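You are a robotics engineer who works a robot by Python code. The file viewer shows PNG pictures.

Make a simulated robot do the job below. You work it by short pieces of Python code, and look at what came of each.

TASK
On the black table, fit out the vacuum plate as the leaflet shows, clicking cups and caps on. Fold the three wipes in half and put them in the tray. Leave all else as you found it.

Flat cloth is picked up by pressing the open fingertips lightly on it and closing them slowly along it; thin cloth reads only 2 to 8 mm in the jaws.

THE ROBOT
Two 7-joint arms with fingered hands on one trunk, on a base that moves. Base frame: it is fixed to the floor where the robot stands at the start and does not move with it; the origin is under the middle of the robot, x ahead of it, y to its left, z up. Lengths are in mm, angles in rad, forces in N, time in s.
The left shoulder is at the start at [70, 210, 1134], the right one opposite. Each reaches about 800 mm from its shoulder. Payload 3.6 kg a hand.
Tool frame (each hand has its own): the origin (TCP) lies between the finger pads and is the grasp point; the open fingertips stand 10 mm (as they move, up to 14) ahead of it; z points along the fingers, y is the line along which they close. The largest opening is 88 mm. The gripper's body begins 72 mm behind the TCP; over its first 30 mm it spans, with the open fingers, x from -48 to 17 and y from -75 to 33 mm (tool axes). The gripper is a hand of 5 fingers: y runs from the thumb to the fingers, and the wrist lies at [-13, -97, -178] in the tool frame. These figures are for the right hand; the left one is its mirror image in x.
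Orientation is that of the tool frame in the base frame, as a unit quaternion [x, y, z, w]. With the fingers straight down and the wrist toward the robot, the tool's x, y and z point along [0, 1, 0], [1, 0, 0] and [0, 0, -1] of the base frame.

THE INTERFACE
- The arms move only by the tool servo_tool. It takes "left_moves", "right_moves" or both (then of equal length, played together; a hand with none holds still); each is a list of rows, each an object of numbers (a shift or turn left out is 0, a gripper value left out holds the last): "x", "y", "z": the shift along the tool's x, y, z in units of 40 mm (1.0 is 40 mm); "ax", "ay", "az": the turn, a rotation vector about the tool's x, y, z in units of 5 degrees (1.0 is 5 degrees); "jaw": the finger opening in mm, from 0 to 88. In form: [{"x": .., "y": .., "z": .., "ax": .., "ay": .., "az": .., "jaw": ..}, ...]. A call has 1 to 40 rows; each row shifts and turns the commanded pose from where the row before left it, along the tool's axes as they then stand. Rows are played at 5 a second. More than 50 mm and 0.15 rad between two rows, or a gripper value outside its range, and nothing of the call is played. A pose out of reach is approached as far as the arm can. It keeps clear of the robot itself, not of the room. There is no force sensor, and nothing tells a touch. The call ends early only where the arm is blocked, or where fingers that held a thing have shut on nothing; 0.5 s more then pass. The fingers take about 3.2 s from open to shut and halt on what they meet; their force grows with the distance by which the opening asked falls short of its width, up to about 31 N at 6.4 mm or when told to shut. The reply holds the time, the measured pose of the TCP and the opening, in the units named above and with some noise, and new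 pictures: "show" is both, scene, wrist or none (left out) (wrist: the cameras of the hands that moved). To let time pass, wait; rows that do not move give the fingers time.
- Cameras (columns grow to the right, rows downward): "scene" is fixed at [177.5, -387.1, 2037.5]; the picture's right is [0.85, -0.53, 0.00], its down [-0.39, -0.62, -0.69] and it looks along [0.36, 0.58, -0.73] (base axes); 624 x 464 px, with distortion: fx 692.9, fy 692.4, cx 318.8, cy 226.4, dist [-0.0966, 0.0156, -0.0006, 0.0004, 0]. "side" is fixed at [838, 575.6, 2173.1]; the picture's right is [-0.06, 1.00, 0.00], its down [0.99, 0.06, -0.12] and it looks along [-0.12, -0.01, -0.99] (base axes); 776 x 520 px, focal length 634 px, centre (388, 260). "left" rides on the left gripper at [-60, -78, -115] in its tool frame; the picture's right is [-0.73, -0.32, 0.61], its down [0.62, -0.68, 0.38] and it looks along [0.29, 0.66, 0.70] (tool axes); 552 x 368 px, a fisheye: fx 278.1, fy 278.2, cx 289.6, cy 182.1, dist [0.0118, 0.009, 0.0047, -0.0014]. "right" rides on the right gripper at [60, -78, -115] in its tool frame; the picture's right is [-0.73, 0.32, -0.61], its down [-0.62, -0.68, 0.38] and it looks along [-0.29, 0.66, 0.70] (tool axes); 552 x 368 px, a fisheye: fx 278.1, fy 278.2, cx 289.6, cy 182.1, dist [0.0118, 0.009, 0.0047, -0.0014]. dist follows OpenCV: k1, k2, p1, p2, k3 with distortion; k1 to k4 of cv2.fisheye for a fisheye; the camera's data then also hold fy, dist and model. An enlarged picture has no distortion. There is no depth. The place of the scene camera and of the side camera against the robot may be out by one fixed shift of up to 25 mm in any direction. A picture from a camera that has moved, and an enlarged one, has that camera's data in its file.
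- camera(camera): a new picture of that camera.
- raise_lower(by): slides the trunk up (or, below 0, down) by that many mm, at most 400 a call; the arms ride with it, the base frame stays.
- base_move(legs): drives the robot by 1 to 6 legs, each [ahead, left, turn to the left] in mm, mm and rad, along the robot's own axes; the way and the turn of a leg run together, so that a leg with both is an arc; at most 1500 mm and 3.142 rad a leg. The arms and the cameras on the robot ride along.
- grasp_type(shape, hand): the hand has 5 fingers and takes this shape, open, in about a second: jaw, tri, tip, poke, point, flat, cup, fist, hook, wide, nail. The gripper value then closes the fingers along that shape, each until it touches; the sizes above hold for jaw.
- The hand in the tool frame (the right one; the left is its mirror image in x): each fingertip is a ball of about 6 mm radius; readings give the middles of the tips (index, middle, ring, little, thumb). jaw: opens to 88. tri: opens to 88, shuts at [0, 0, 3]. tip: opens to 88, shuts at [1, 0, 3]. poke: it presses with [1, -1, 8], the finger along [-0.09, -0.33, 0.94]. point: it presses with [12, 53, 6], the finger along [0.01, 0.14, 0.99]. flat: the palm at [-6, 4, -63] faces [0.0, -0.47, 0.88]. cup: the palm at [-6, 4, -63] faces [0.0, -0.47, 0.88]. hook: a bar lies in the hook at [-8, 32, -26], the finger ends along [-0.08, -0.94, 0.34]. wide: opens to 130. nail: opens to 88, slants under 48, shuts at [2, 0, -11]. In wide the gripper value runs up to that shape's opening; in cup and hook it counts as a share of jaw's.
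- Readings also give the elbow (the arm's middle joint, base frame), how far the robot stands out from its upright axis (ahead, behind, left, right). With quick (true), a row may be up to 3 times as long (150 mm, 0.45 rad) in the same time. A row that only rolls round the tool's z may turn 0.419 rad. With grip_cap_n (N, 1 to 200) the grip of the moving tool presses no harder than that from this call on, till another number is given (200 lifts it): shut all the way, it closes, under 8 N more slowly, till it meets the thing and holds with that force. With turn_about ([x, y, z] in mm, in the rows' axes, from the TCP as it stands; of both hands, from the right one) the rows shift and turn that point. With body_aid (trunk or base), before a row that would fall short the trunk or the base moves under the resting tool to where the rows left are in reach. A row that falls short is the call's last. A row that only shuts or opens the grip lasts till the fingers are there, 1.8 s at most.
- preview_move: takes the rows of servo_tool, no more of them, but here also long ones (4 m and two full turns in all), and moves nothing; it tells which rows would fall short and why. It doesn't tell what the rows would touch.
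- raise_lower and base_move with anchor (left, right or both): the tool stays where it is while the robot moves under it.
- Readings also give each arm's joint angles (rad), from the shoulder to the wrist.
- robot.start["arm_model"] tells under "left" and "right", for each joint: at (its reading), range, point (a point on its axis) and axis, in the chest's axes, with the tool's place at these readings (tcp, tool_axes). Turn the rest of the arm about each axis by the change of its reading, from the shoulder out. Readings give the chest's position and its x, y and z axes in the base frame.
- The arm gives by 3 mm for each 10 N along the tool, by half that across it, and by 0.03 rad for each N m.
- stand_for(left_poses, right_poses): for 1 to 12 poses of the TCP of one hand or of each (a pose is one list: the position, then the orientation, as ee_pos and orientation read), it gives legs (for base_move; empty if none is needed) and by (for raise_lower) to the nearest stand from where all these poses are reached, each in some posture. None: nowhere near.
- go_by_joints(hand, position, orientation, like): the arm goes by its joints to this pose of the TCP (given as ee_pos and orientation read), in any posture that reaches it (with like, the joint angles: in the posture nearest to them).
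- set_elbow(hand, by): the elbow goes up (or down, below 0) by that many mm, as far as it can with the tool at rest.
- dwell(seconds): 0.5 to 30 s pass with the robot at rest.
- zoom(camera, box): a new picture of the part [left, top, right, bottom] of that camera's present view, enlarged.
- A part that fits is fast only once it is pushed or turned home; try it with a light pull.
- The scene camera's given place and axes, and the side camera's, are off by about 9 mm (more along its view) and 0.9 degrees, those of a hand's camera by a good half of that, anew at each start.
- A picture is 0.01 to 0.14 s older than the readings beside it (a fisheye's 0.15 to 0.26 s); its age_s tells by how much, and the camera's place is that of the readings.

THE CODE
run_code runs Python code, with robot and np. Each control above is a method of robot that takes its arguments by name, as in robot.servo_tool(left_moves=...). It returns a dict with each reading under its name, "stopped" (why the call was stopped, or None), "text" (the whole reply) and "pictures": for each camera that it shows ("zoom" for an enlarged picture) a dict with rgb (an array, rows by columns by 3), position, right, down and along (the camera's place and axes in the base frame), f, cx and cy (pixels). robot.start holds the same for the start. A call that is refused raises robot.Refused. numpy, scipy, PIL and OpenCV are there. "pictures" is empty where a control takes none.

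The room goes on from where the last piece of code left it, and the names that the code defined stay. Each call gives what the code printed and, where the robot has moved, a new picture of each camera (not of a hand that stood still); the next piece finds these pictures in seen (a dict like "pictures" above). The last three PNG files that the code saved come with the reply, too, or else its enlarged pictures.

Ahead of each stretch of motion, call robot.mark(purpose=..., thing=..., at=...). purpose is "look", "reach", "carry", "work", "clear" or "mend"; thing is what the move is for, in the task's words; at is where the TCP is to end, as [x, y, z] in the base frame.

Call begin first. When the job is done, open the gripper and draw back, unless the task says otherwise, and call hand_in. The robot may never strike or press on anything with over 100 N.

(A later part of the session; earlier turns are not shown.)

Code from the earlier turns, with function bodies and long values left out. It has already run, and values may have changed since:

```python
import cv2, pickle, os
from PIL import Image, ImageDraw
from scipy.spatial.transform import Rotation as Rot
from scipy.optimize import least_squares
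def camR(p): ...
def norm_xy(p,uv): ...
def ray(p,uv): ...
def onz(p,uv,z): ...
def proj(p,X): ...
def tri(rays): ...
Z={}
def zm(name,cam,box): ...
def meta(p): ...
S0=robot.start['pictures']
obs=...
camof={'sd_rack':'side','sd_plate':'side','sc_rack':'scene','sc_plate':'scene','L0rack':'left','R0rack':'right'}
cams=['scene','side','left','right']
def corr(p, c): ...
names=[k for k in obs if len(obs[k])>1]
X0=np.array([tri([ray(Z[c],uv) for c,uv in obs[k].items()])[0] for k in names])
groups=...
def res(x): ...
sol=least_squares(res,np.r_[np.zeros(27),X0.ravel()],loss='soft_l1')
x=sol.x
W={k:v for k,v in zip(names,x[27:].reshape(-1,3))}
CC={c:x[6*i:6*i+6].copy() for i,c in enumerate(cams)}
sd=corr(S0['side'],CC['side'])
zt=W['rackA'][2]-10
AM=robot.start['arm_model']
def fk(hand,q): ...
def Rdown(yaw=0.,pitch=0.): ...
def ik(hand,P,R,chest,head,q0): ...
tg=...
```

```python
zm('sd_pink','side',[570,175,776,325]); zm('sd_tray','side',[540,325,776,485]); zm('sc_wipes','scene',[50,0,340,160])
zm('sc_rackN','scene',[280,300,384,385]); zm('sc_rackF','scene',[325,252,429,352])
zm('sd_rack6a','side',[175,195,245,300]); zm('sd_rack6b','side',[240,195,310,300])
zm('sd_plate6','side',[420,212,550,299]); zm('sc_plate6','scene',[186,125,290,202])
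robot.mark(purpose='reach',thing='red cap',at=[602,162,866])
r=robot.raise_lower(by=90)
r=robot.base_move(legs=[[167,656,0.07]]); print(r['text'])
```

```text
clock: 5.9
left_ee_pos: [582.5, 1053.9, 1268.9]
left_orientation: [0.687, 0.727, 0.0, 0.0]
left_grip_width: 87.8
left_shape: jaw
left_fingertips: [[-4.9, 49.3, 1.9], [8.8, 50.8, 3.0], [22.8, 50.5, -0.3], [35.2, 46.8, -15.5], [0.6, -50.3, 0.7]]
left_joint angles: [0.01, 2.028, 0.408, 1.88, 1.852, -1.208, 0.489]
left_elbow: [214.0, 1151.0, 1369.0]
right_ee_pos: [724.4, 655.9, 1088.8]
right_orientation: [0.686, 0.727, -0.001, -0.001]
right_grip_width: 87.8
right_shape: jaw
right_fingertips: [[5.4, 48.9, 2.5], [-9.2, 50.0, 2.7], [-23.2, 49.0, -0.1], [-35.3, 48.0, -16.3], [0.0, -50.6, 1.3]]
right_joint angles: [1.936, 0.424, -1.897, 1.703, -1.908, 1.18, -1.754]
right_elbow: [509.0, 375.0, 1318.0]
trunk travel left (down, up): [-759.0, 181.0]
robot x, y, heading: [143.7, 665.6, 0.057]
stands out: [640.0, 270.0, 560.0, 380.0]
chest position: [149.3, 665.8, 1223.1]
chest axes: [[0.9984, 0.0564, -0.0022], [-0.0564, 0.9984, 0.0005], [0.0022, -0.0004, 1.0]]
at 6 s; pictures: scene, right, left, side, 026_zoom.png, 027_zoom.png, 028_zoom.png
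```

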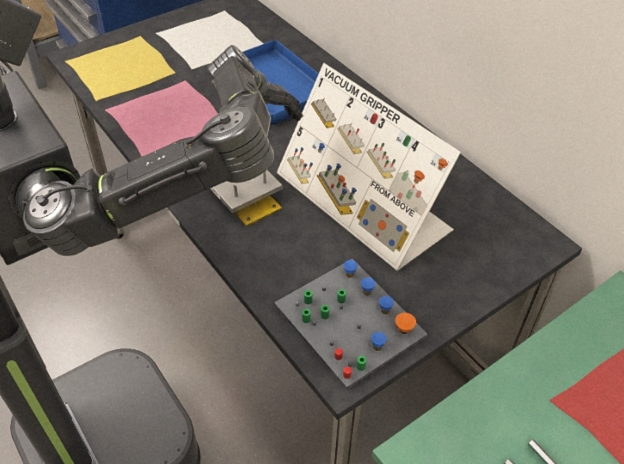

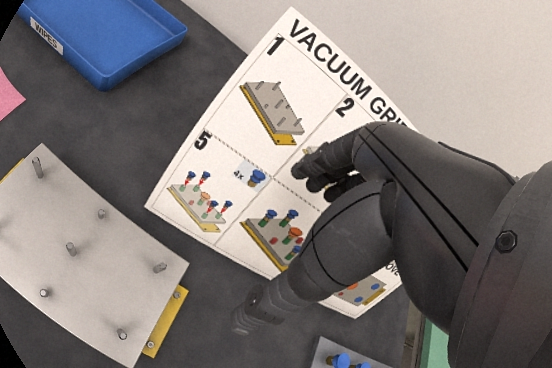

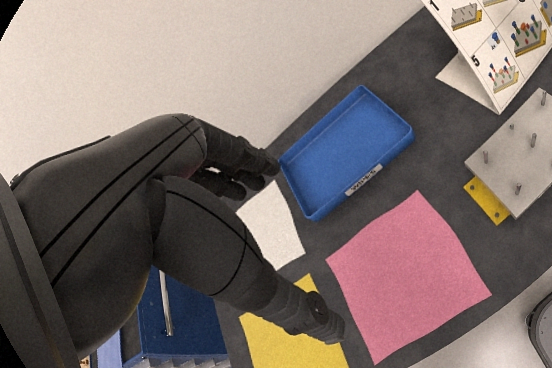

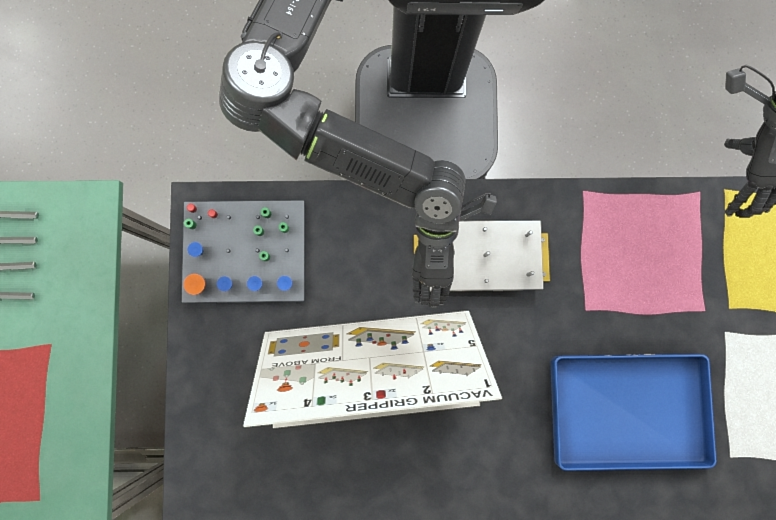

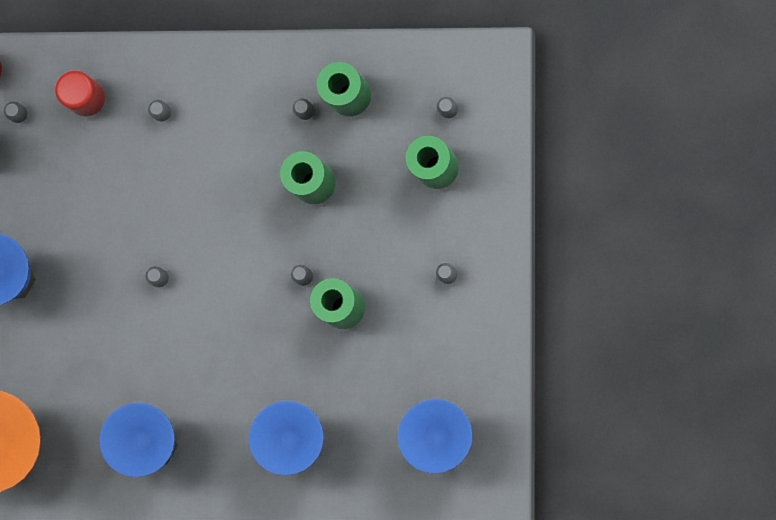

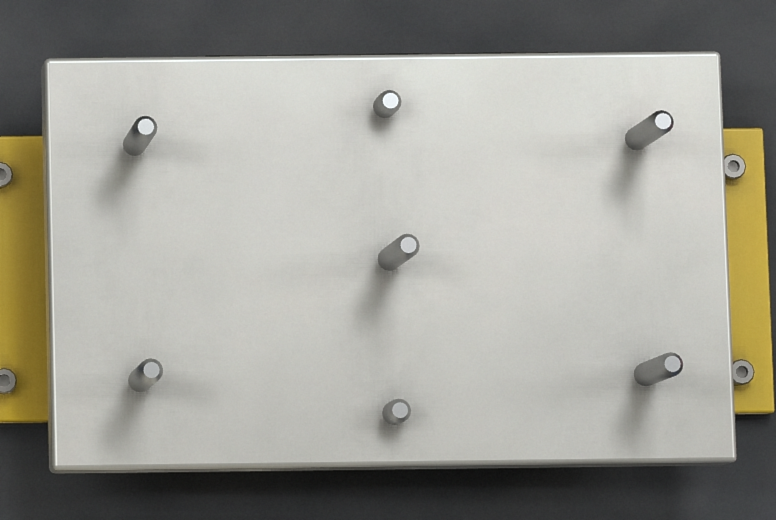

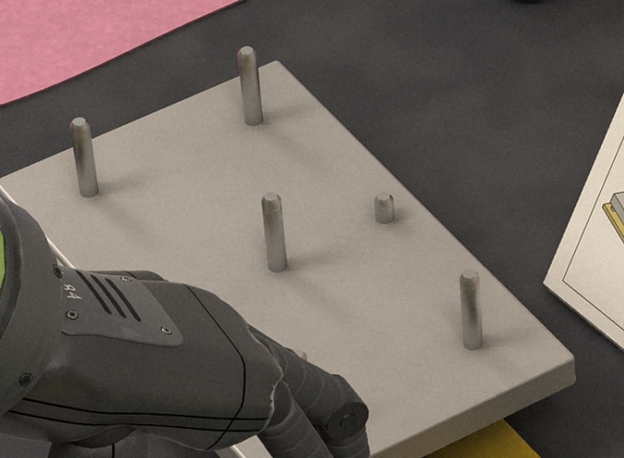

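```python
r=robot.grasp_type(shape='tri',hand='right'); print(r['right_fingertips'],r['right_ee_pos'],r['right_orientation'],r['right_grip_width'])
last=r
zm('R1plate','right',[10,140,190,368]); zm('L1plate','left',[460,85,552,230])
for n in('R1plate','L1plate'): print(meta(Z[n]))
for i in range(3):
    q=robot.camera(camera='right'); print(q.keys() if i==0 else '', q.get('right_ee_pos'), q['pictures']['right']['position'],list(q['pictures']['right']['along']))
```

```text
[[7.0, 48.8, 2.0], [-7.2, 50.4, 3.3], [-21.2, -6.9, -43.1], [-31.7, -8.5, -47.1], [0.0, -50.6, 1.3]] [724.6, 658.6, 1088.6] [0.686, 0.727, -0.001, 0.0] 86.5
{'position': array([ 643.2,  713.5, 1203.9]), 'right': array([ 0.36, -0.71,  0.61]), 'down': array([-0.64, -0.66, -0.38]), 'along': array([ 0.67, -0.25, -0.7 ]), 'f': 232.7, 'cx': 498.7, 'cy': 52.9, 'age_s': 0.203, 'rgb': (552, 552, 3)}
{'position': array([ 508.2,  993.5, 1382.6]), 'right': array([-0.28, -0.74, -0.61]), 'down': array([-0.71,  0.58, -0.38]), 'along': array([ 0.64,  0.32, -0.7 ]), 'f': 719.6, 'cx': -483.0, 'cy': 374.7, 'age_s': 0.247, 'rgb': (552, 552, 3)}
dict_keys(['stopped', 'text', 'taken', 'pictures']) None [ 643.2  713.5 1203.9] [np.float64(0.6719), np.float64(-0.2531), np.float64(-0.6961)]
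 None [ 643.2  713.5 1203.9] [np.float64(0.6719), np.float64(-0.2531), np.float64(-0.6961)]
 None [ 643.2  713.5 1203.9] [np.float64(0.6719), np.float64(-0.2531), np.float64(-0.6961)]
at 7 s; pictures: scene, left, side, 033_zoom.png, 034_zoom.png
```

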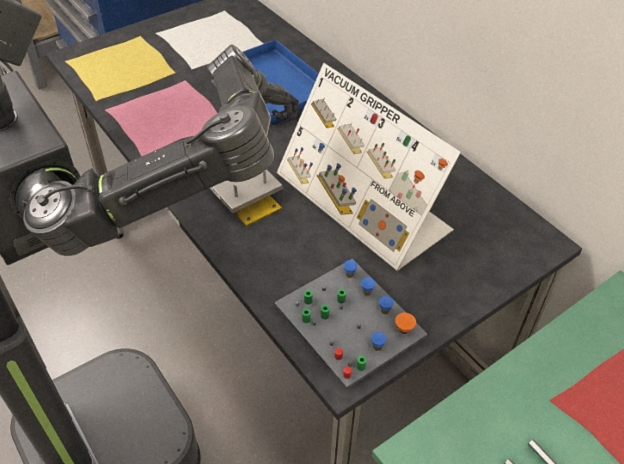

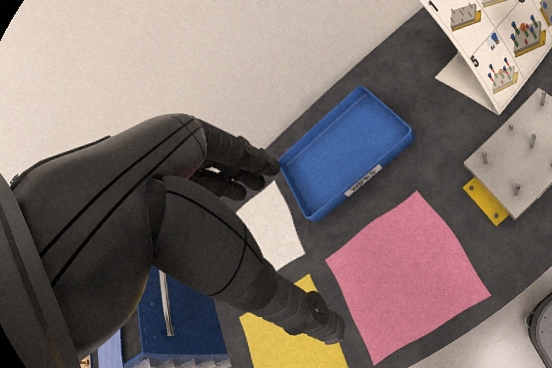

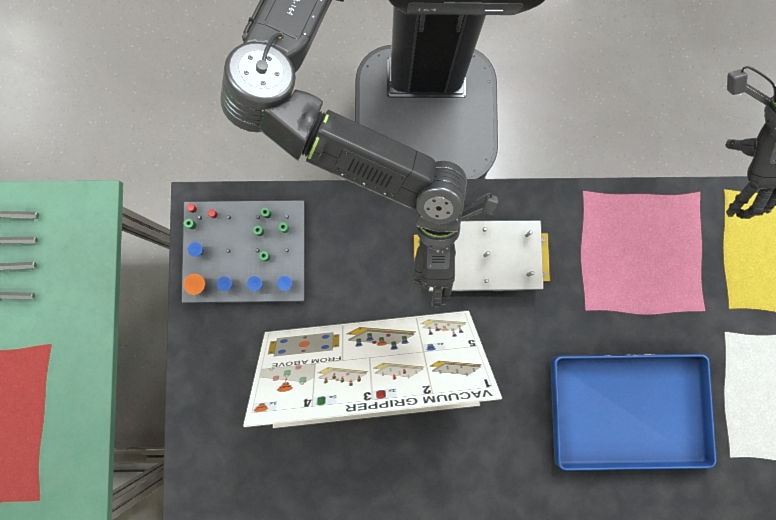

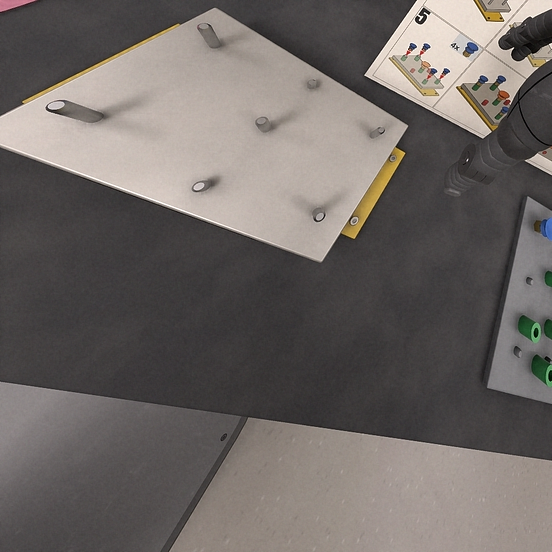

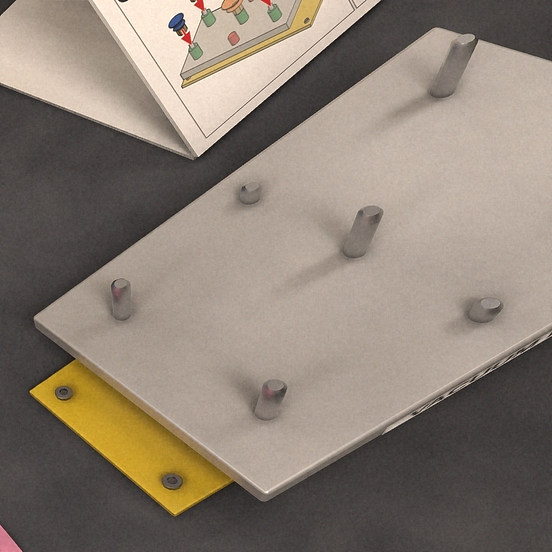

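```python
import time
SZ={'left':(552,368),'right':(552,368),'scene':(624,464),'side':(776,520)}
def cur(cam): return robot.camera(camera=cam)['pictures'][cam]
def snap(cam,X,rad,p=None):
    p=p or cur(cam); pc=corr(p,CC[cam]); X=np.array(X,float)
    d=X-pc['position']; d/=np.linalg.norm(d); a=np.cross(d,[0.1,0.2,1]); a/=np.linalg.norm(a); b=np.cross(d,a)
    t=np.linspace(0,2*np.pi,16); uv=proj(pc,X+rad*(np.outer(np.cos(t),a)+np.outer(np.sin(t),b)))
    w,h=SZ[cam]; lo=np.maximum(uv.min(0),0); hi=np.minimum(uv.max(0),[w,h])
    if np.any(hi-lo<4): return None
    for i in (0,1):
        if hi[i]-lo[i]<24:
            c=np.clip((hi[i]+lo[i])/2,12,(w,h)[i]-12); lo[i],hi[i]=c-12,c+12
    z=robot.zoom(camera=cam,box=[int(lo[0]),int(lo[1]),int(np.ceil(hi[0])),int(np.ceil(hi[1]))])['pictures']['zoom']; z['cam']=cam
    return z
def virt(z,X,rad,n=300,C=None):
    # upright virtual view centred on X; its camera data are the corrected ones
    pc=corr(z,CC[z['cam']] if C is None else C); X=np.array(X,float); d=X-pc['position']; D=np.linalg.norm(d); d/=D
    r=np.cross(d,[0,0,1.]); r/=np.linalg.norm(r); dn=np.cross(d,r); f=n/2*D/rad
    v=dict(position=pc['position'],right=r,down=dn,along=d,f=f,cx=(n-1)/2,cy=(n-1)/2)
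    u,w=np.meshgrid(np.arange(n),np.arange(n))
    P=pc['position']+100*(d+((u.ravel()-v['cx'])/f)[:,None]*r+((w.ravel()-v['cy'])/f)[:,None]*dn)
    uv=proj(pc,P).astype(np.float32)
    v['rgb']=cv2.remap(z['rgb'],uv[:,0].reshape(n,n),uv[:,1].reshape(n,n),cv2.INTER_CUBIC); return v
def sheet(ims,name,cols=4):
    h=max(i.shape[0] for i in ims);w=max(i.shape[1] for i in ims); rows=(len(ims)+cols-1)//cols
    S=np.zeros((rows*h,min(cols,len(ims))*w,3),np.uint8)
    for k,i in enumerate(ims): S[k//cols*h:k//cols*h+i.shape[0],k%cols*w:k%cols*w+i.shape[1]]=i
    Image.fromarray(S).save(name)
sd=corr(Z['sd_plate'],CC['side'])
W['pNR']=onz(sd,(197,151),930); W['sN']=onz(sd,(401,129),903); print(W['pNR'],W['sN'])
pins=['pNL','pFL','pC','pFR','pNR','sF','sN']
ST={}
t0=time.time()
for cam in('right','left'):
    p=cur(cam); ims=[]
    for k in pins:
        c=W[k]-[0,0,19 if k[0]=='p' else 6]
        z=snap(cam,c,30,p)
        if z is None: continue
        ST[(cam[0]+'1',k)]=z; ims.append(virt(z,c,25)['rgb']); print(cam,k,z['f'],z['rgb'].shape)
    sheet(ims,cam+'.png')
print(time.time()-t0)
```

```text
[629.81 677.55 930.  ] [611.12 761.09 903.  ]
right pNL 1454.9 (552, 552, 3)
right pFL 1120.6 (552, 552, 3)
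right pC 1157.2 (552, 552, 3)
right pFR 1867.7 (552, 552, 3)
right pNR 1201.0 (552, 552, 3)
right sF 1650.2 (552, 552, 3)
right sN 830.2 (552, 552, 3)
left pNL 2048.7 (552, 552, 3)
left pFL 2059.2 (552, 552, 3)
left pC 1825.2 (552, 552, 3)
left pFR 2059.2 (552, 552, 3)
left sF 2059.2 (552, 552, 3)
left sN 2059.2 (552, 552, 3)
6.895211696624756
at 7 s; pictures: right.png, left.png
```

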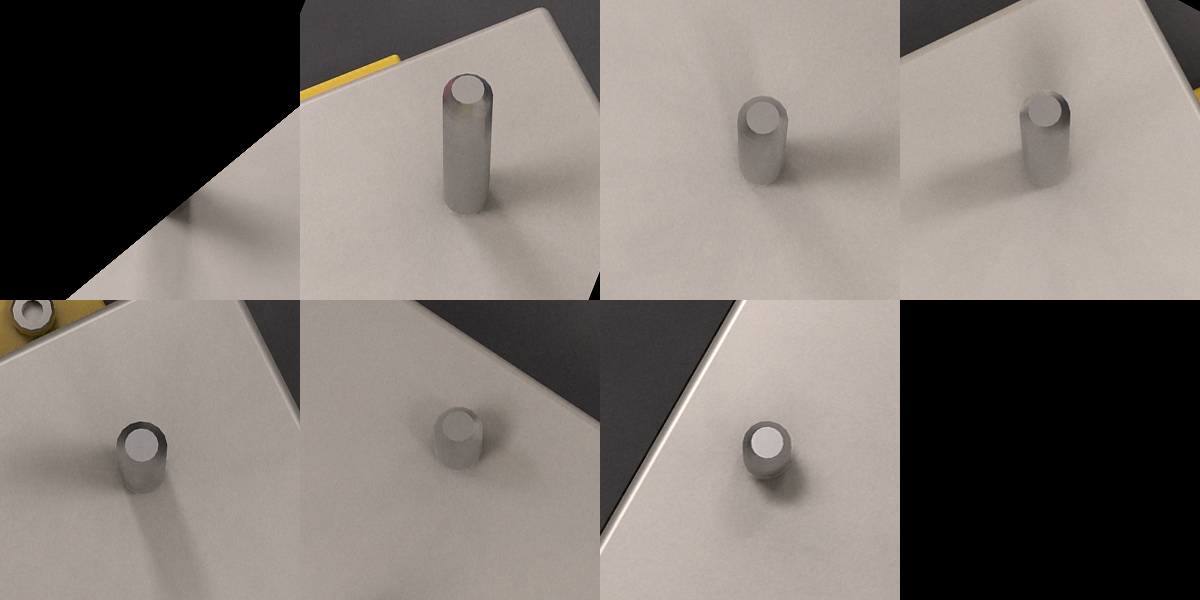

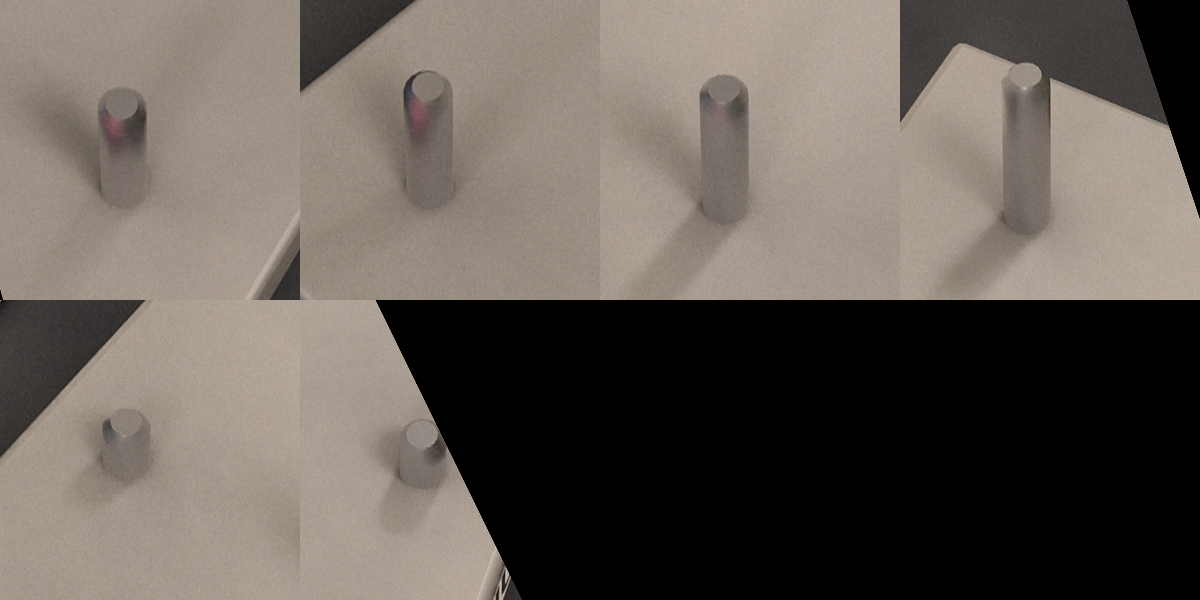

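```python
from scipy.ndimage import map_coordinates, gaussian_filter
DIM={'p':dict(rt=2.65,r=4.0,L=38.5,ch=3.5),'s':dict(rt=2.65,r=4.0,L=11.5,ch=3.5),'g':dict(r=8.3,rh=4.3,L=28.),'r':dict(rt=7.0,r=8.0,L=19.5,ch=1.0),'b':dict(r=15.,L=35.5),'o':dict(r=21.,L=34.)}
def basis(ax):
    a=np.cross(ax,[0.,1,0]); a/=np.linalg.norm(a); return a,np.cross(ax,a)
def edges(kind,X,ax,campos,D=None):
    # model edge points and tangents of an upright round part whose top centre is X
    D=D or DIM[kind]; X=np.array(X,float); ax=ax/np.linalg.norm(ax); P=[];T=[]
    v=campos-X; e1=v-ax*(v@ax); dist=np.linalg.norm(e1); e1/=dist; e2=np.cross(ax,e1)
    def circ(r,dz,a0,a1,n):
        t=np.linspace(a0,a1,n,endpoint=False)+(a1-a0)/n/2
        P.append(X-ax*dz+r*(np.outer(np.cos(t),e1)+np.outer(np.sin(t),e2))); T.append(np.outer(-np.sin(t),e1)+np.outer(np.cos(t),e2))
    def sides(r,d0,d1,n):
        a=np.arccos(min(r/dist,0.999))
        for s in(1,-1):
            dz=np.linspace(d0,d1,n); P.append(X-np.outer(dz,ax)+r*(np.cos(a)*e1+s*np.sin(a)*e2)); T.append(np.tile(ax,(n,1)))
    if kind in 'ps':
        circ(D['rt'],0,0,2*np.pi,32); sides(D['r'],D['ch']+.5,D['L']-1,20 if kind=='p' else 8); circ(D['r'],D['L'],-1.3,1.3,12)
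    elif kind=='g':
        circ(D['r'],0,0,2*np.pi,48); circ(D['rh'],0,0,2*np.pi,28); sides(D['r'],1,D['L']-1,20); circ(D['r'],D['L'],-1.45,1.45,24)
    elif kind=='r':
        circ(D['rt'],0,np.pi-.7,np.pi+.7,14); sides(D['r'],D['ch']+.5,D['L']-1,16); circ(D['r'],D['L'],-1.45,1.45,24)
    else:
        circ(D['r'],0,np.pi-1.6,np.pi+1.6,40); circ(D['r'],0,-1.5,1.5,30)
    return np.vstack(P),np.vstack(T)
UP=np.array([0,0,1.])
def grad(v,s=1.0):
    im=v['rgb'].astype(np.float32); ok=cv2.erode((v['rgb'].max(2)>0).astype(np.uint8),np.ones((7,7),np.uint8))[...,None]
    return gaussian_filter(im,(s,s,0),order=(0,1,0))*ok,gaussian_filter(im,(s,s,0),order=(1,0,0))*ok
def gsamp(G,uv,n):
    sh=uv.shape[:-1]; u=uv.reshape(-1,2); nn=np.broadcast_to(n,uv.shape).reshape(-1,2); o=0
    for c in range(3):
        g=map_coordinates(G[0][...,c],[u[:,1],u[:,0]],order=1)*nn[:,0]+map_coordinates(G[1][...,c],[u[:,1],u[:,0]],order=1)*nn[:,1]; o=o+g*g
    return np.sqrt(o).reshape(sh)
def e2d(v,P,T):
    a=proj(v,P); t=proj(v,P+0.01*T)-a; t/=np.linalg.norm(t,axis=1)[:,None]+1e-12; return a,np.c_[-t[:,1],t[:,0]]
def search(G,a,n,R,step=1.5):
    s=np.arange(-R,R+.1,step); S=np.stack(np.meshgrid(s,s),-1).reshape(-1,2)
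    sc=np.minimum(gsamp(G,a[None]+S[:,None],n[None]),8).__pow__(.7).mean(1); return S[sc.argmax()],sc.max()
def peaks(G,a,n,R):
    s=np.arange(-R,R+.01,.25); g=gsamp(G,a[:,None]+s[None,:,None]*n[:,None],n[:,None]); i=g.argmax(1); m=g.max(1)
    return a+s[i][:,None]*n,(m>1.5)&(i>0)&(i<len(s)-1)
def draw(v,a,good=None,col=(255,255,0)):
    im=v['rgb'].copy()
    for k,u in enumerate(a):
        x,y=int(round(u[0])),int(round(u[1]))
        if 0<=x<im.shape[1] and 0<=y<im.shape[0]: im[y,x]=col if good is None or good[k] else (255,0,255)
    return im
def locate(z,kind,X,R=5.,n=300):
    # 2-D fit; gives the pixel of the top centre in the raw enlargement
    X=np.array(X,float); D=DIM[kind]; rad=max(D['L']/2+9,D['r']+7); c=X-[0,0,D['L']/2 if kind not in 'bo' else 0]
    v=virt(z,c,rad,n); G=grad(v,1.3); a,nn=e2d(v,*edges(kind,X,UP,v['position']))
    s,sc=search(G,a,nn,R*n/2/rad); u0=proj(v,X)[0]; k=0.
    for Rr in(4,3,2.5):
        b,ok=peaks(G,a+s+k*(a-u0),nn,Rr)
        if ok.sum()<10: return None,v['rgb'],0,9
        f=lambda x:np.r_[((a+x[:2]+x[2]*(a-u0)-b)*nn).sum(1)[ok],x[2]/0.01]
        so=least_squares(f,np.r_[s,k],loss='cauchy',f_scale=.7); s,k=so.x[:2],so.x[2]
    e=((a+s+k*(a-u0)-b)*nn).sum(1); good=ok&(abs(e)<1.2)
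    o,d=ray(v,u0+s); uv=proj(corr(z,CC[z['cam']]),o+d*100)[0]
    return uv,draw(v,a+s+k*(a-u0),good),good.mean(),k
for n_,c_ in dict(sd_rack='side',sd_rack6a='side',sd_rack6b='side',sd_plate6='side',sc_plate6='scene',sc_rackN='scene',sc_rackF='scene',sc_rack='scene',L0rack='left',R0rack='right').items(): Z[n_]['cam']=c_
W['r1']=W.pop('red1');W['r2']=W.pop('red2');W['o']=W.pop('or')
parts=['r1','r2','g1','g2','g3','g4','g5','o','b1','b2','b3','b4']
for k in parts:
    ST[('sc',k)]=snap('scene',W[k]-[0,0,12],35); ST[('sd',k)]=snap('side',W[k]-[0,0,12],35)
    ST[('l0',k)]=Z['L0rack']
for k in ['r1','r2','g1','g3','g5','o','b1','b2','b3','b4']: ST[('r0',k)]=Z['R0rack']
for k in pins: ST[('sd',k)]=Z['sd_plate6']
for k in ['pNL','pFL','pC','pFR','sF']: ST[('sc',k)]=Z['sc_plate6']
ST.pop(('r1','pNL'))
OB={}
def measure(sts,R=5.,name='m.png',cols=6,n=240):
    ims=[]
    for (s,k),z in ST.items():
        if s not in sts: continue
        uv,im,q,sc=locate(z,k[0],W[k],R,300)
        im=im.copy(); cv2.putText(im,f'{s} {k} {q:.2f} {sc:.3f}',(4,14),0,.45,(255,255,255),1); ims.append(im)
        if q>0.45: OB[(s,k)]=uv
        else: OB.pop((s,k),None)
    sheet(ims,name,cols)
measure(['sc'],name='a.png'); measure(['sd'],name='b.png'); measure(['l1','r1'],name='c.png')
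```

```text
at 7 s; pictures: a.png, b.png, c.png
```

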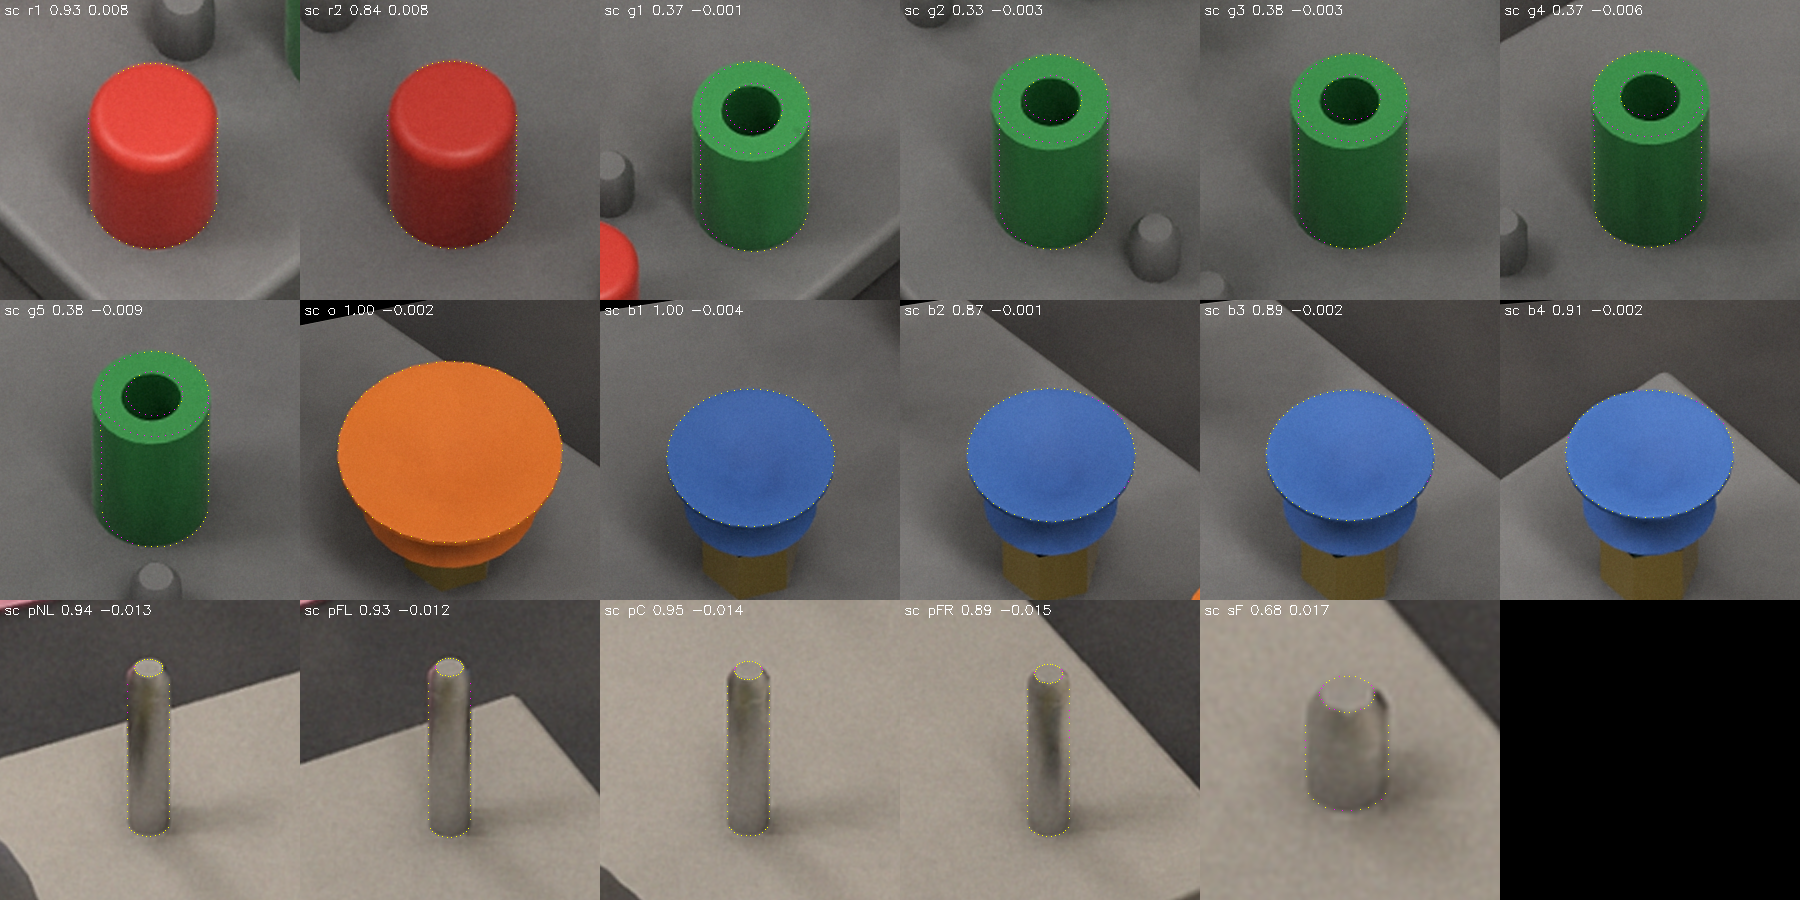

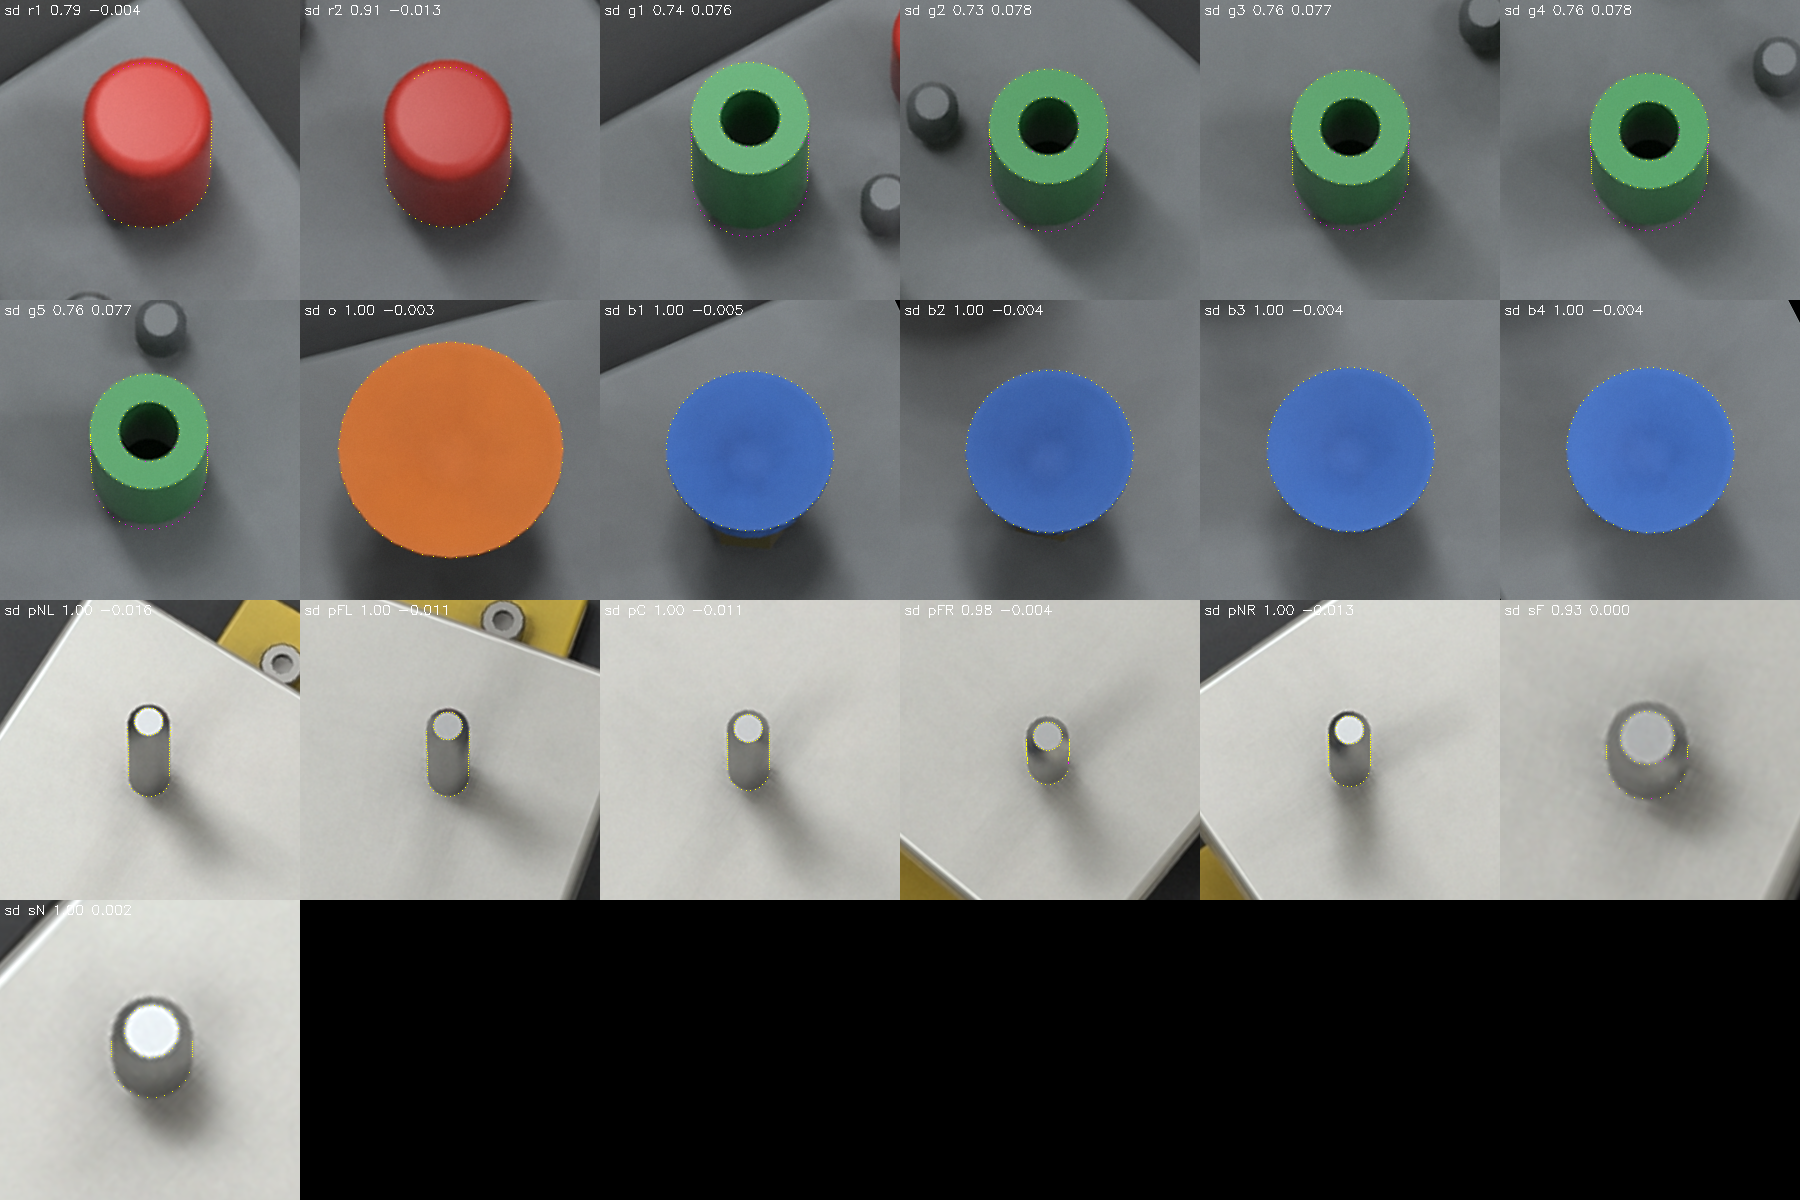

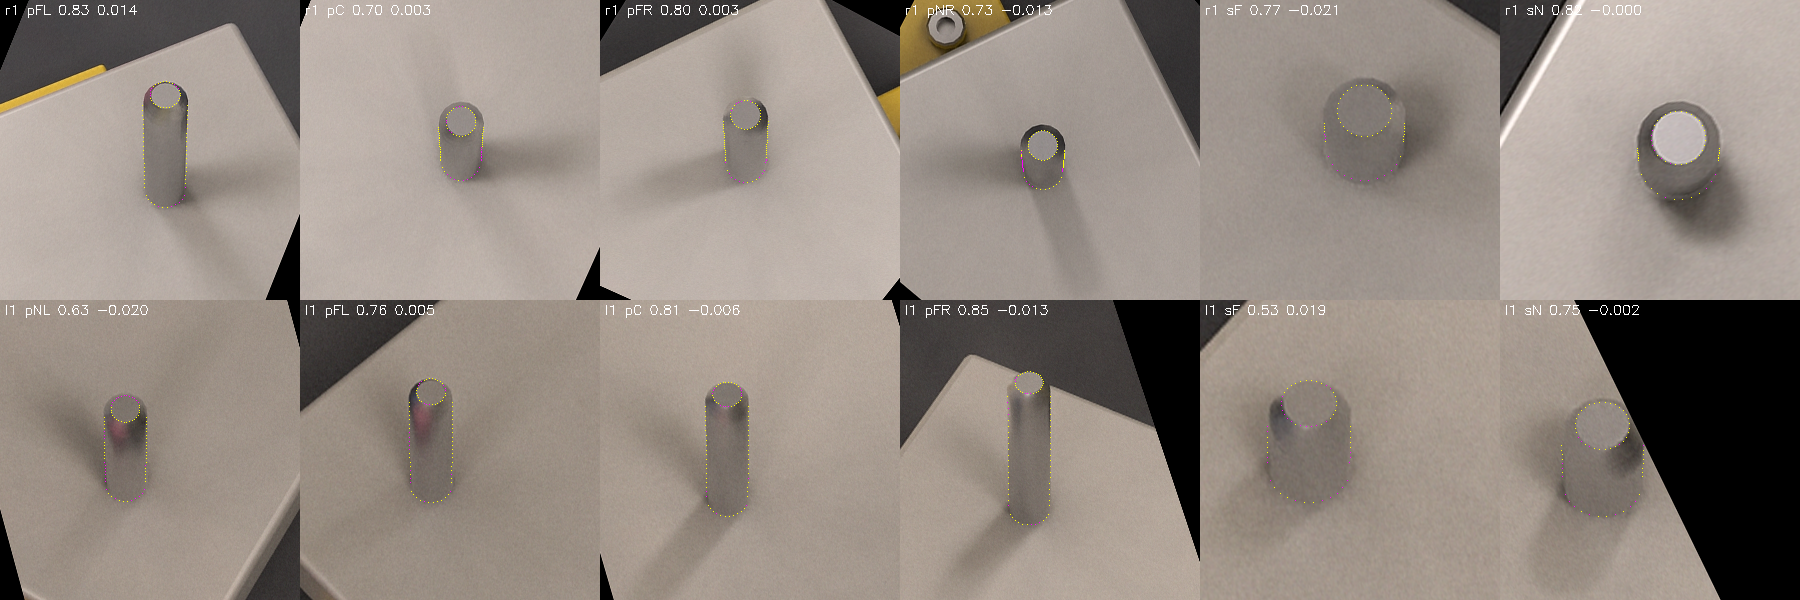

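```python
DIM['g']=dict(r=9.,rh=4.55,L=26.); DIM['p']['L']=38.; DIM['s']['L']=12.; DIM['r']=dict(r=8.,L=20.,ch=1.5)
_edges=edges
def edges(kind,X,ax,campos,D=None):
    D=D or DIM[kind]
    if kind!='r': return _edges(kind,X,ax,campos,D)
    X=np.array(X,float); ax=ax/np.linalg.norm(ax)
    P,T=_edges('r',X,ax,campos,dict(D,rt=7.)); P,T=P[14:],T[14:]
    v=campos-X; e1=v-ax*(v@ax); e1/=np.linalg.norm(e1); e2=np.cross(ax,e1); f=D['ch']
    t=np.linspace(np.pi-1.4,np.pi+1.4,26); u=np.outer(np.cos(t),e1)+np.outer(np.sin(t),e2)
    c=X-ax*f+(D['r']-f)*u; w=campos-c; ph=np.arctan2(-(u*w).sum(1),w@ax)
    return np.vstack([c+f*(np.cos(ph)[:,None]*u+np.sin(ph)[:,None]*ax),P]),np.vstack([np.outer(-np.sin(t),e1)+np.outer(np.cos(t),e2),T])
def fitdims(z,kind,X,keys):
    D=dict(DIM[kind]); uv=locate(z,kind,X)[0]; X=onz(corr(z,CC[z['cam']]),uv,X[2]); rad=max(D['L']/2+9,D['r']+7)
    v=virt(z,X-[0,0,D['L']/2],rad,400); G=grad(v,1.3); x=np.r_[0,0,[D[k] for k in keys]]
    def mod(x): return e2d(v,*edges(kind,X+x[0]*v['right']+x[1]*v['down'],UP,v['position'],dict(D,**dict(zip(keys,x[2:])))))
    for Rr in(8,5,3):
        a,nn=mod(x); b,ok=peaks(G,a,nn,Rr)
        x=least_squares(lambda x:((mod(x)[0]-b)*nn).sum(1)[ok],x,loss='cauchy',f_scale=.7).x
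    return x[2:]
for k,keys in [('g1',['r','rh','L']),('g3',['r','rh','L']),('g5',['r','rh','L']),('r1',['r','L','ch']),('r2',['r','L','ch']),('pC',['r','rt','L']),('pFL',['r','rt','L']),('sF',['r','rt','L'])]:
    print(k,keys,fitdims(ST[('sc',k)],k[0],W[k],keys),fitdims(ST[('sd',k)],k[0],W[k],keys))
```

```text
g1 ['r', 'rh', 'L'] [ 8.97  4.51 25.82] [ 8.97  4.48 26.37]
g3 ['r', 'rh', 'L'] [ 8.96  4.5  25.91] [ 8.98  4.51 26.48]
g5 ['r', 'rh', 'L'] [ 8.95  4.51 25.87] [ 8.97  4.52 26.51]
r1 ['r', 'L', 'ch'] [ 7.96 20.63  2.79] [ 7.98 21.86  3.94]
r2 ['r', 'L', 'ch'] [ 7.95 20.13  2.14] [ 7.94 20.53  2.02]
pC ['r', 'rt', 'L'] [ 3.97  2.62 37.89] [ 3.91  2.63 38.28]
pFL ['r', 'rt', 'L'] [ 3.99  2.66 37.97] [ 3.99  2.63 37.68]
sF ['r', 'rt', 'L'] [ 4.01  2.62 11.91] [ 4.    2.62 12.08]
at 7 s; pictures: none, as the robot has not moved
```

```python
DIM['g']=dict(r=8.98,rh=4.5,L=26.); DIM['r']=dict(r=7.98,L=20.,ch=2.); DIM['p']['rt']=DIM['s']['rt']=2.63
measure(['sc','sd','l1','r1'],name='x.png'); os.remove('x.png'); measure(['l0','r0'],name='a.png')
for kk in [('sd','r1'),('sd','r2')]: print(OB.get(kk))
SC={}
def stcam(s,z,C,S):
    p=corr(z,C[z['cam']])
    if s in S:
        e=S[s]; R=Rot.from_rotvec(e[:3]).as_matrix(); p['position']=p['position']+e[3:]
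        for a in('right','down','along'): p[a]=R@p[a]
    return p
def BA(verbose=True):
    global CC,W,SC,ZR,ZP
    ks=sorted({k for s,k in OB}); sts=sorted({s for s,k in OB if s not in('sc','sd')})
    pre=[]
    for (s,k),uv in OB.items():
        z=ST[(s,k)]; x=norm_xy(z,uv)[0]; d=np.r_[x,1.]; pre.append((s,k,z['cam'],np.array(z['position']),camR(z),d/np.linalg.norm(d)))
    def un(x):
        C={c:x[6*i:6*i+6] for i,c in enumerate(cams)}; S={s:x[24+6*i:30+6*i] for i,s in enumerate(sts)}
        o=24+6*len(sts); return C,S,{k:x[o+3*i:o+3*i+3] for i,k in enumerate(ks)},x[-4:]
    def res(x,full=False):
        C,S,X,zz=un(x); r=[]; RC={c:Rot.from_rotvec(C[c][:3]).as_matrix() for c in C}; RS={s:Rot.from_rotvec(S[s][:3]).as_matrix() for s in S}; E={}
        for s,k,c,o,R,d in pre:
            o=o+R.T@C[c][3:]; d=R.T@(RC[c]@d)
            if s in S: o=o+S[s][3:]; d=RS[s]@d
            e=np.cross(X[k]-o,d); r.append(e/0.12); E[(s,k)]=np.linalg.norm(e)
        if full: return E
        for c in cams:
            h=c in('left','right'); r+=[C[c][:3]/(0.005 if h else .01),C[c][3:]/(np.array([2.5,2.5,4]) if h else 20)]
        for s in sts: r+=[S[s][:3]/(0.003 if s[1:]=='0' else 0.002),S[s][3:]/(3 if s[1:]=='0' else 1.5 if s[0]=='l' else 0.5)]
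        for k in ks:
            t=k[0]; z0={'p':zz[1]+38,'s':zz[1]+12,'g':zz[0]+26,'r':zz[0]+20,'b':zz[2],'o':zz[3]}[t]; r.append([(X[k][2]-z0)/0.15])
        return np.concatenate(r)
    x0=np.r_[np.concatenate([CC[c] for c in cams]),np.concatenate([SC.get(s,np.zeros(6)) for s in sts]),np.concatenate([W[k] for k in ks]),W['g1'][2]-26,W['pC'][2]-38,W['b1'][2],W['o'][2]]
    so=least_squares(res,x0,loss='soft_l1',x_scale='jac')
    CC,SC,X,zz=un(so.x); W.update(X); ZR,ZP=zz[:2]; E=res(so.x,True)
    if verbose:
        for c in cams: print(c,np.degrees(CC[c][:3]),CC[c][3:])
        for s in sts: print(s,np.degrees(SC[s][:3]),SC[s][3:],'err',np.array([e for (a,k),e in E.items() if a==s]))
        for s in('sc','sd'): print(s,np.array([e for (a,k),e in E.items() if a==s]))
        print('z',zz)
        for k in ks: print(k,W[k],end='; ')
        cov=np.linalg.pinv(so.jac.T@so.jac); print('\nsd right',np.sqrt(np.diag(cov))[18:24]*[57.3,57.3,57.3,1,1,1],'z',np.sqrt(np.diag(cov))[-4:])
BA()
```

```text
[349.   241.16]
[357.49 243.56]
scene [-0.13  0.79 -0.56] [-7.98 16.44 -1.65]
side [-0.28  0.69  0.16] [-8.46 -6.27 19.25]
left [-0.33  0.15  0.33] [0.25 1.63 8.2 ]
right [ 0.2  -0.19  0.09] [ 3.08 -0.49 -2.7 ]
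l0 [ 0.04  0.01 -0.04] [ 0.51  0.5  -0.3 ] err [0.02 0.02 0.01 0.02 0.03 0.01 0.04 0.01 0.03 0.02 0.02 0.03]
l1 [-0.    0.05  0.01] [-0.17  0.26 -0.55] err [0.02 0.04 0.02 0.02 0.06 0.01]
r0 [ 0.08 -0.01 -0.01] [ 0.44 -0.25  0.79] err [0.03 0.04 0.   0.03 0.   0.02 0.02 0.03 0.02 0.02]
r1 [ 0.   -0.    0.02] [ 0.   -0.03  0.06] err [0.04 0.03 0.04 0.04 0.09 0.04]
sc [0.   0.   0.02 0.05 0.04 0.03 0.03 0.01 0.03 0.03 0.02 0.02 0.04 0.02 0.05 0.03 0.03]
sd [0.04 0.02 0.02 0.01 0.02 0.02 0.03 0.   0.02 0.01 0.02 0.03 0.03 0.03 0.01 0.04 0.04 0.02 0.05]
z [853.58 891.44 886.58 886.52]
b1 [688.23 184.14 886.62]; b2 [753.65 249.1  886.57]; b3 [749.26 308.93 886.57]; b4 [744.81 368.75 886.56]; g1 [634.66 164.16 879.63]; g2 [601.98 316.83 879.6 ]; g3 [640.   304.91 879.59]; g4 [630.31 355.73 879.59]; g5 [691.57 321.51 879.58]; o [758.06 189.28 886.52]; pC [664.71 767.02 929.46]; pFL [698.35 854.73 929.44]; pFR [710.87 685.18 929.45]; pNL [618.59 848.9  929.43]; pNR [631.05 679.35 929.43]; r1 [600.8  162.75 873.57]; r2 [609.89 206.78 873.51]; sF [716.56 770.81 903.41]; sN [612.86 763.19 903.44]; 
sd right [0.16 0.17 0.15 3.26 2.11 4.14] z [4.06 4.   4.06 4.07]
at 7 s; pictures: a.png
```

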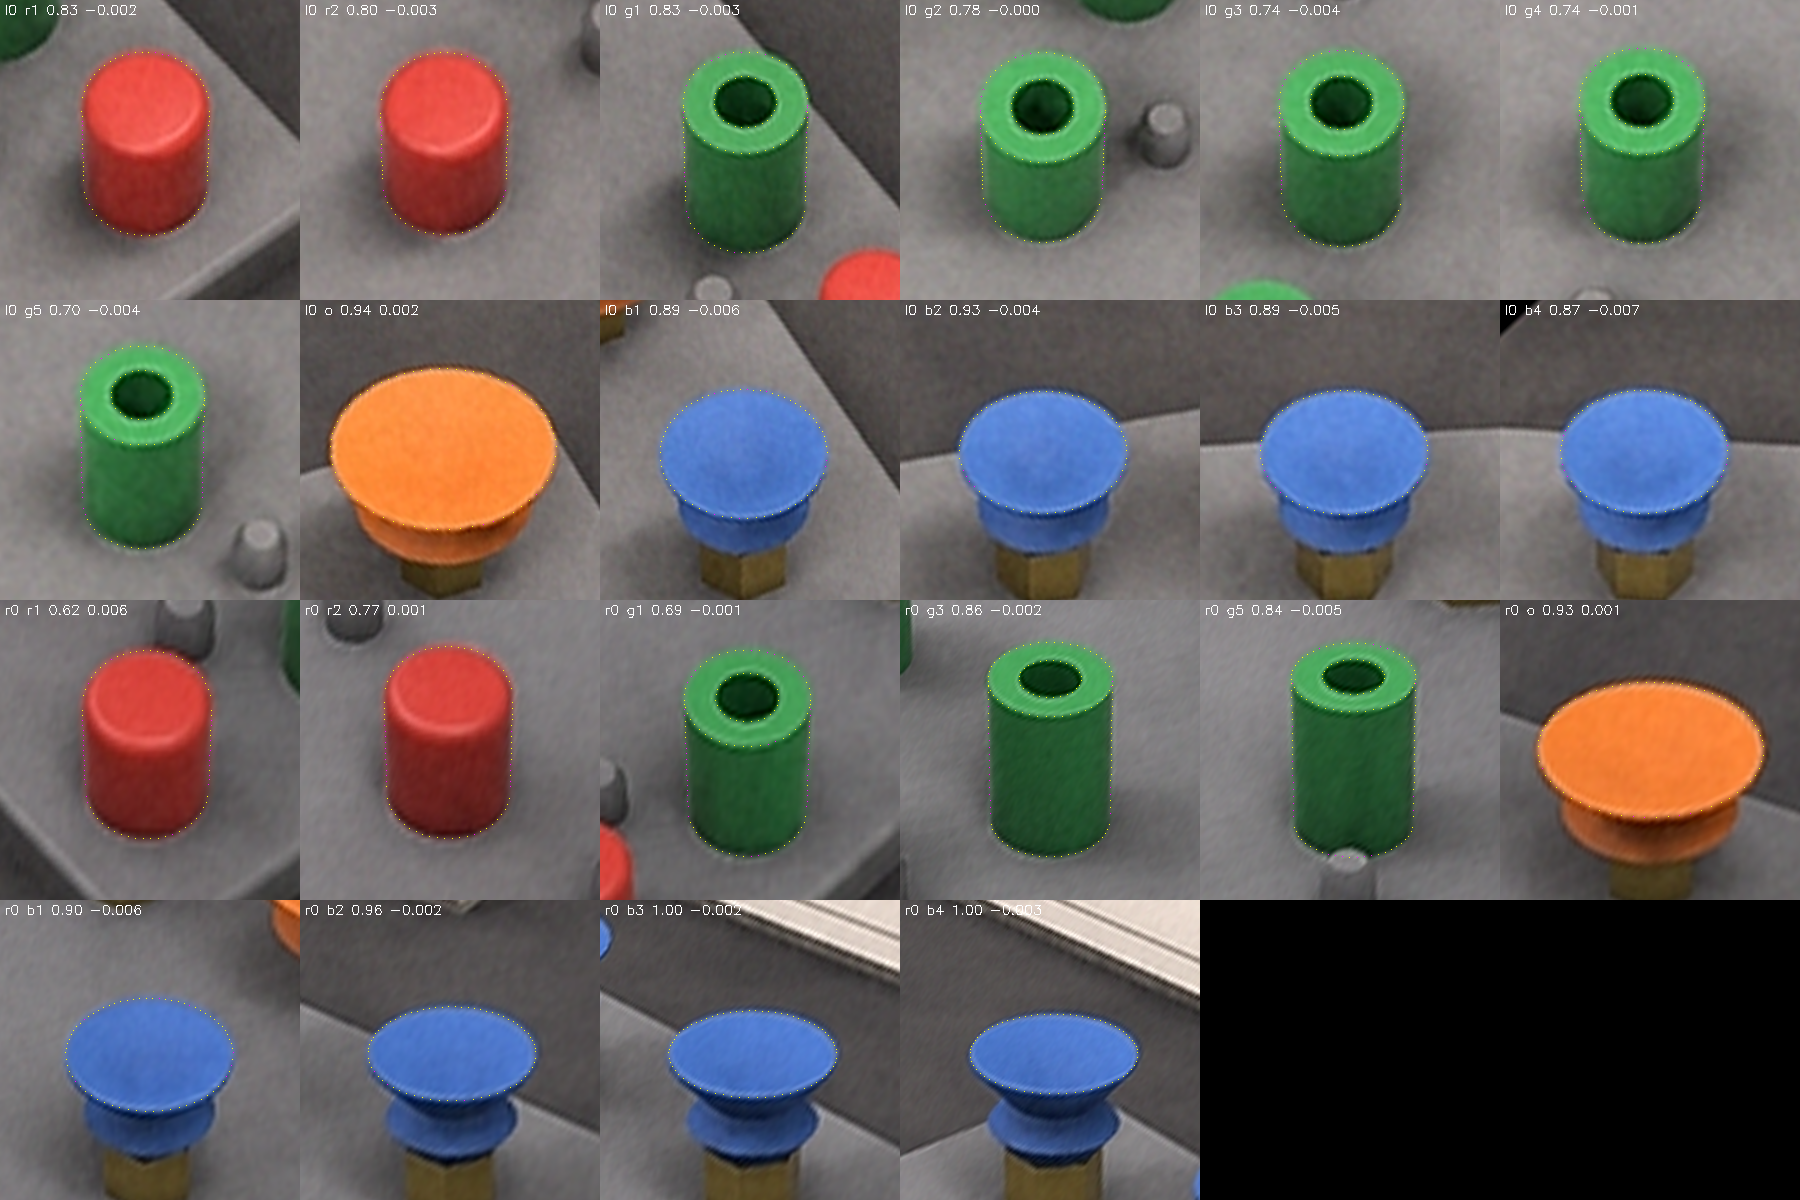

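```python
CAMT={'right':(np.array([60,-78,-115.]),None),'left':(np.array([-60,-78,-115.]),None)}
def pose(r,h='right'): return np.array(r[h+'_ee_pos'],float),Rot.from_quat(r[h+'_orientation']).as_matrix()
P,R=pose(last); p=cur('right'); print(R.T@(p['position']-P), (camR(p)@R).round(4))
P0,R0=pose(robot.start); print(R0.T@(S0['right']['position']-P0), (camR(S0['right'])@R0).round(4))
def ball(v,X,r,n=40):
    d=X-v['position']; D=np.linalg.norm(d); d/=D; a=np.cross(d,[0.1,0.2,1]); a/=np.linalg.norm(a); b=np.cross(d,a); t=np.linspace(0,2*np.pi,n,endpoint=False)
    return X-d*r*r/D+r*np.sqrt(1-r*r/D/D)*(np.outer(np.cos(t),a)+np.outer(np.sin(t),b)),np.outer(-np.sin(t),a)+np.outer(np.cos(t),b)
ims=[]
for i in(0,1,4):
    X=P+R@np.array(last['right_fingertips'][i]); z=snap('right',X,22,p); v=virt(z,X,20,450); ST[('tip1',i)]=z
    v['rgb']=np.clip(v['rgb']*1.8,0,255).astype(np.uint8)
    ims.append(draw(v,proj(v,ball(v,X,6)[0])))
sheet(ims,'a.png')
```

```text
[  59.37  -78.25 -115.27] [[-0.73  0.32 -0.61]
 [-0.62 -0.68  0.38]
 [-0.29  0.66  0.7 ]]
[  59.42  -78.46 -114.88] [[-0.73  0.32 -0.61]
 [-0.62 -0.68  0.38]
 [-0.29  0.66  0.69]]
at 7 s; pictures: a.png
```

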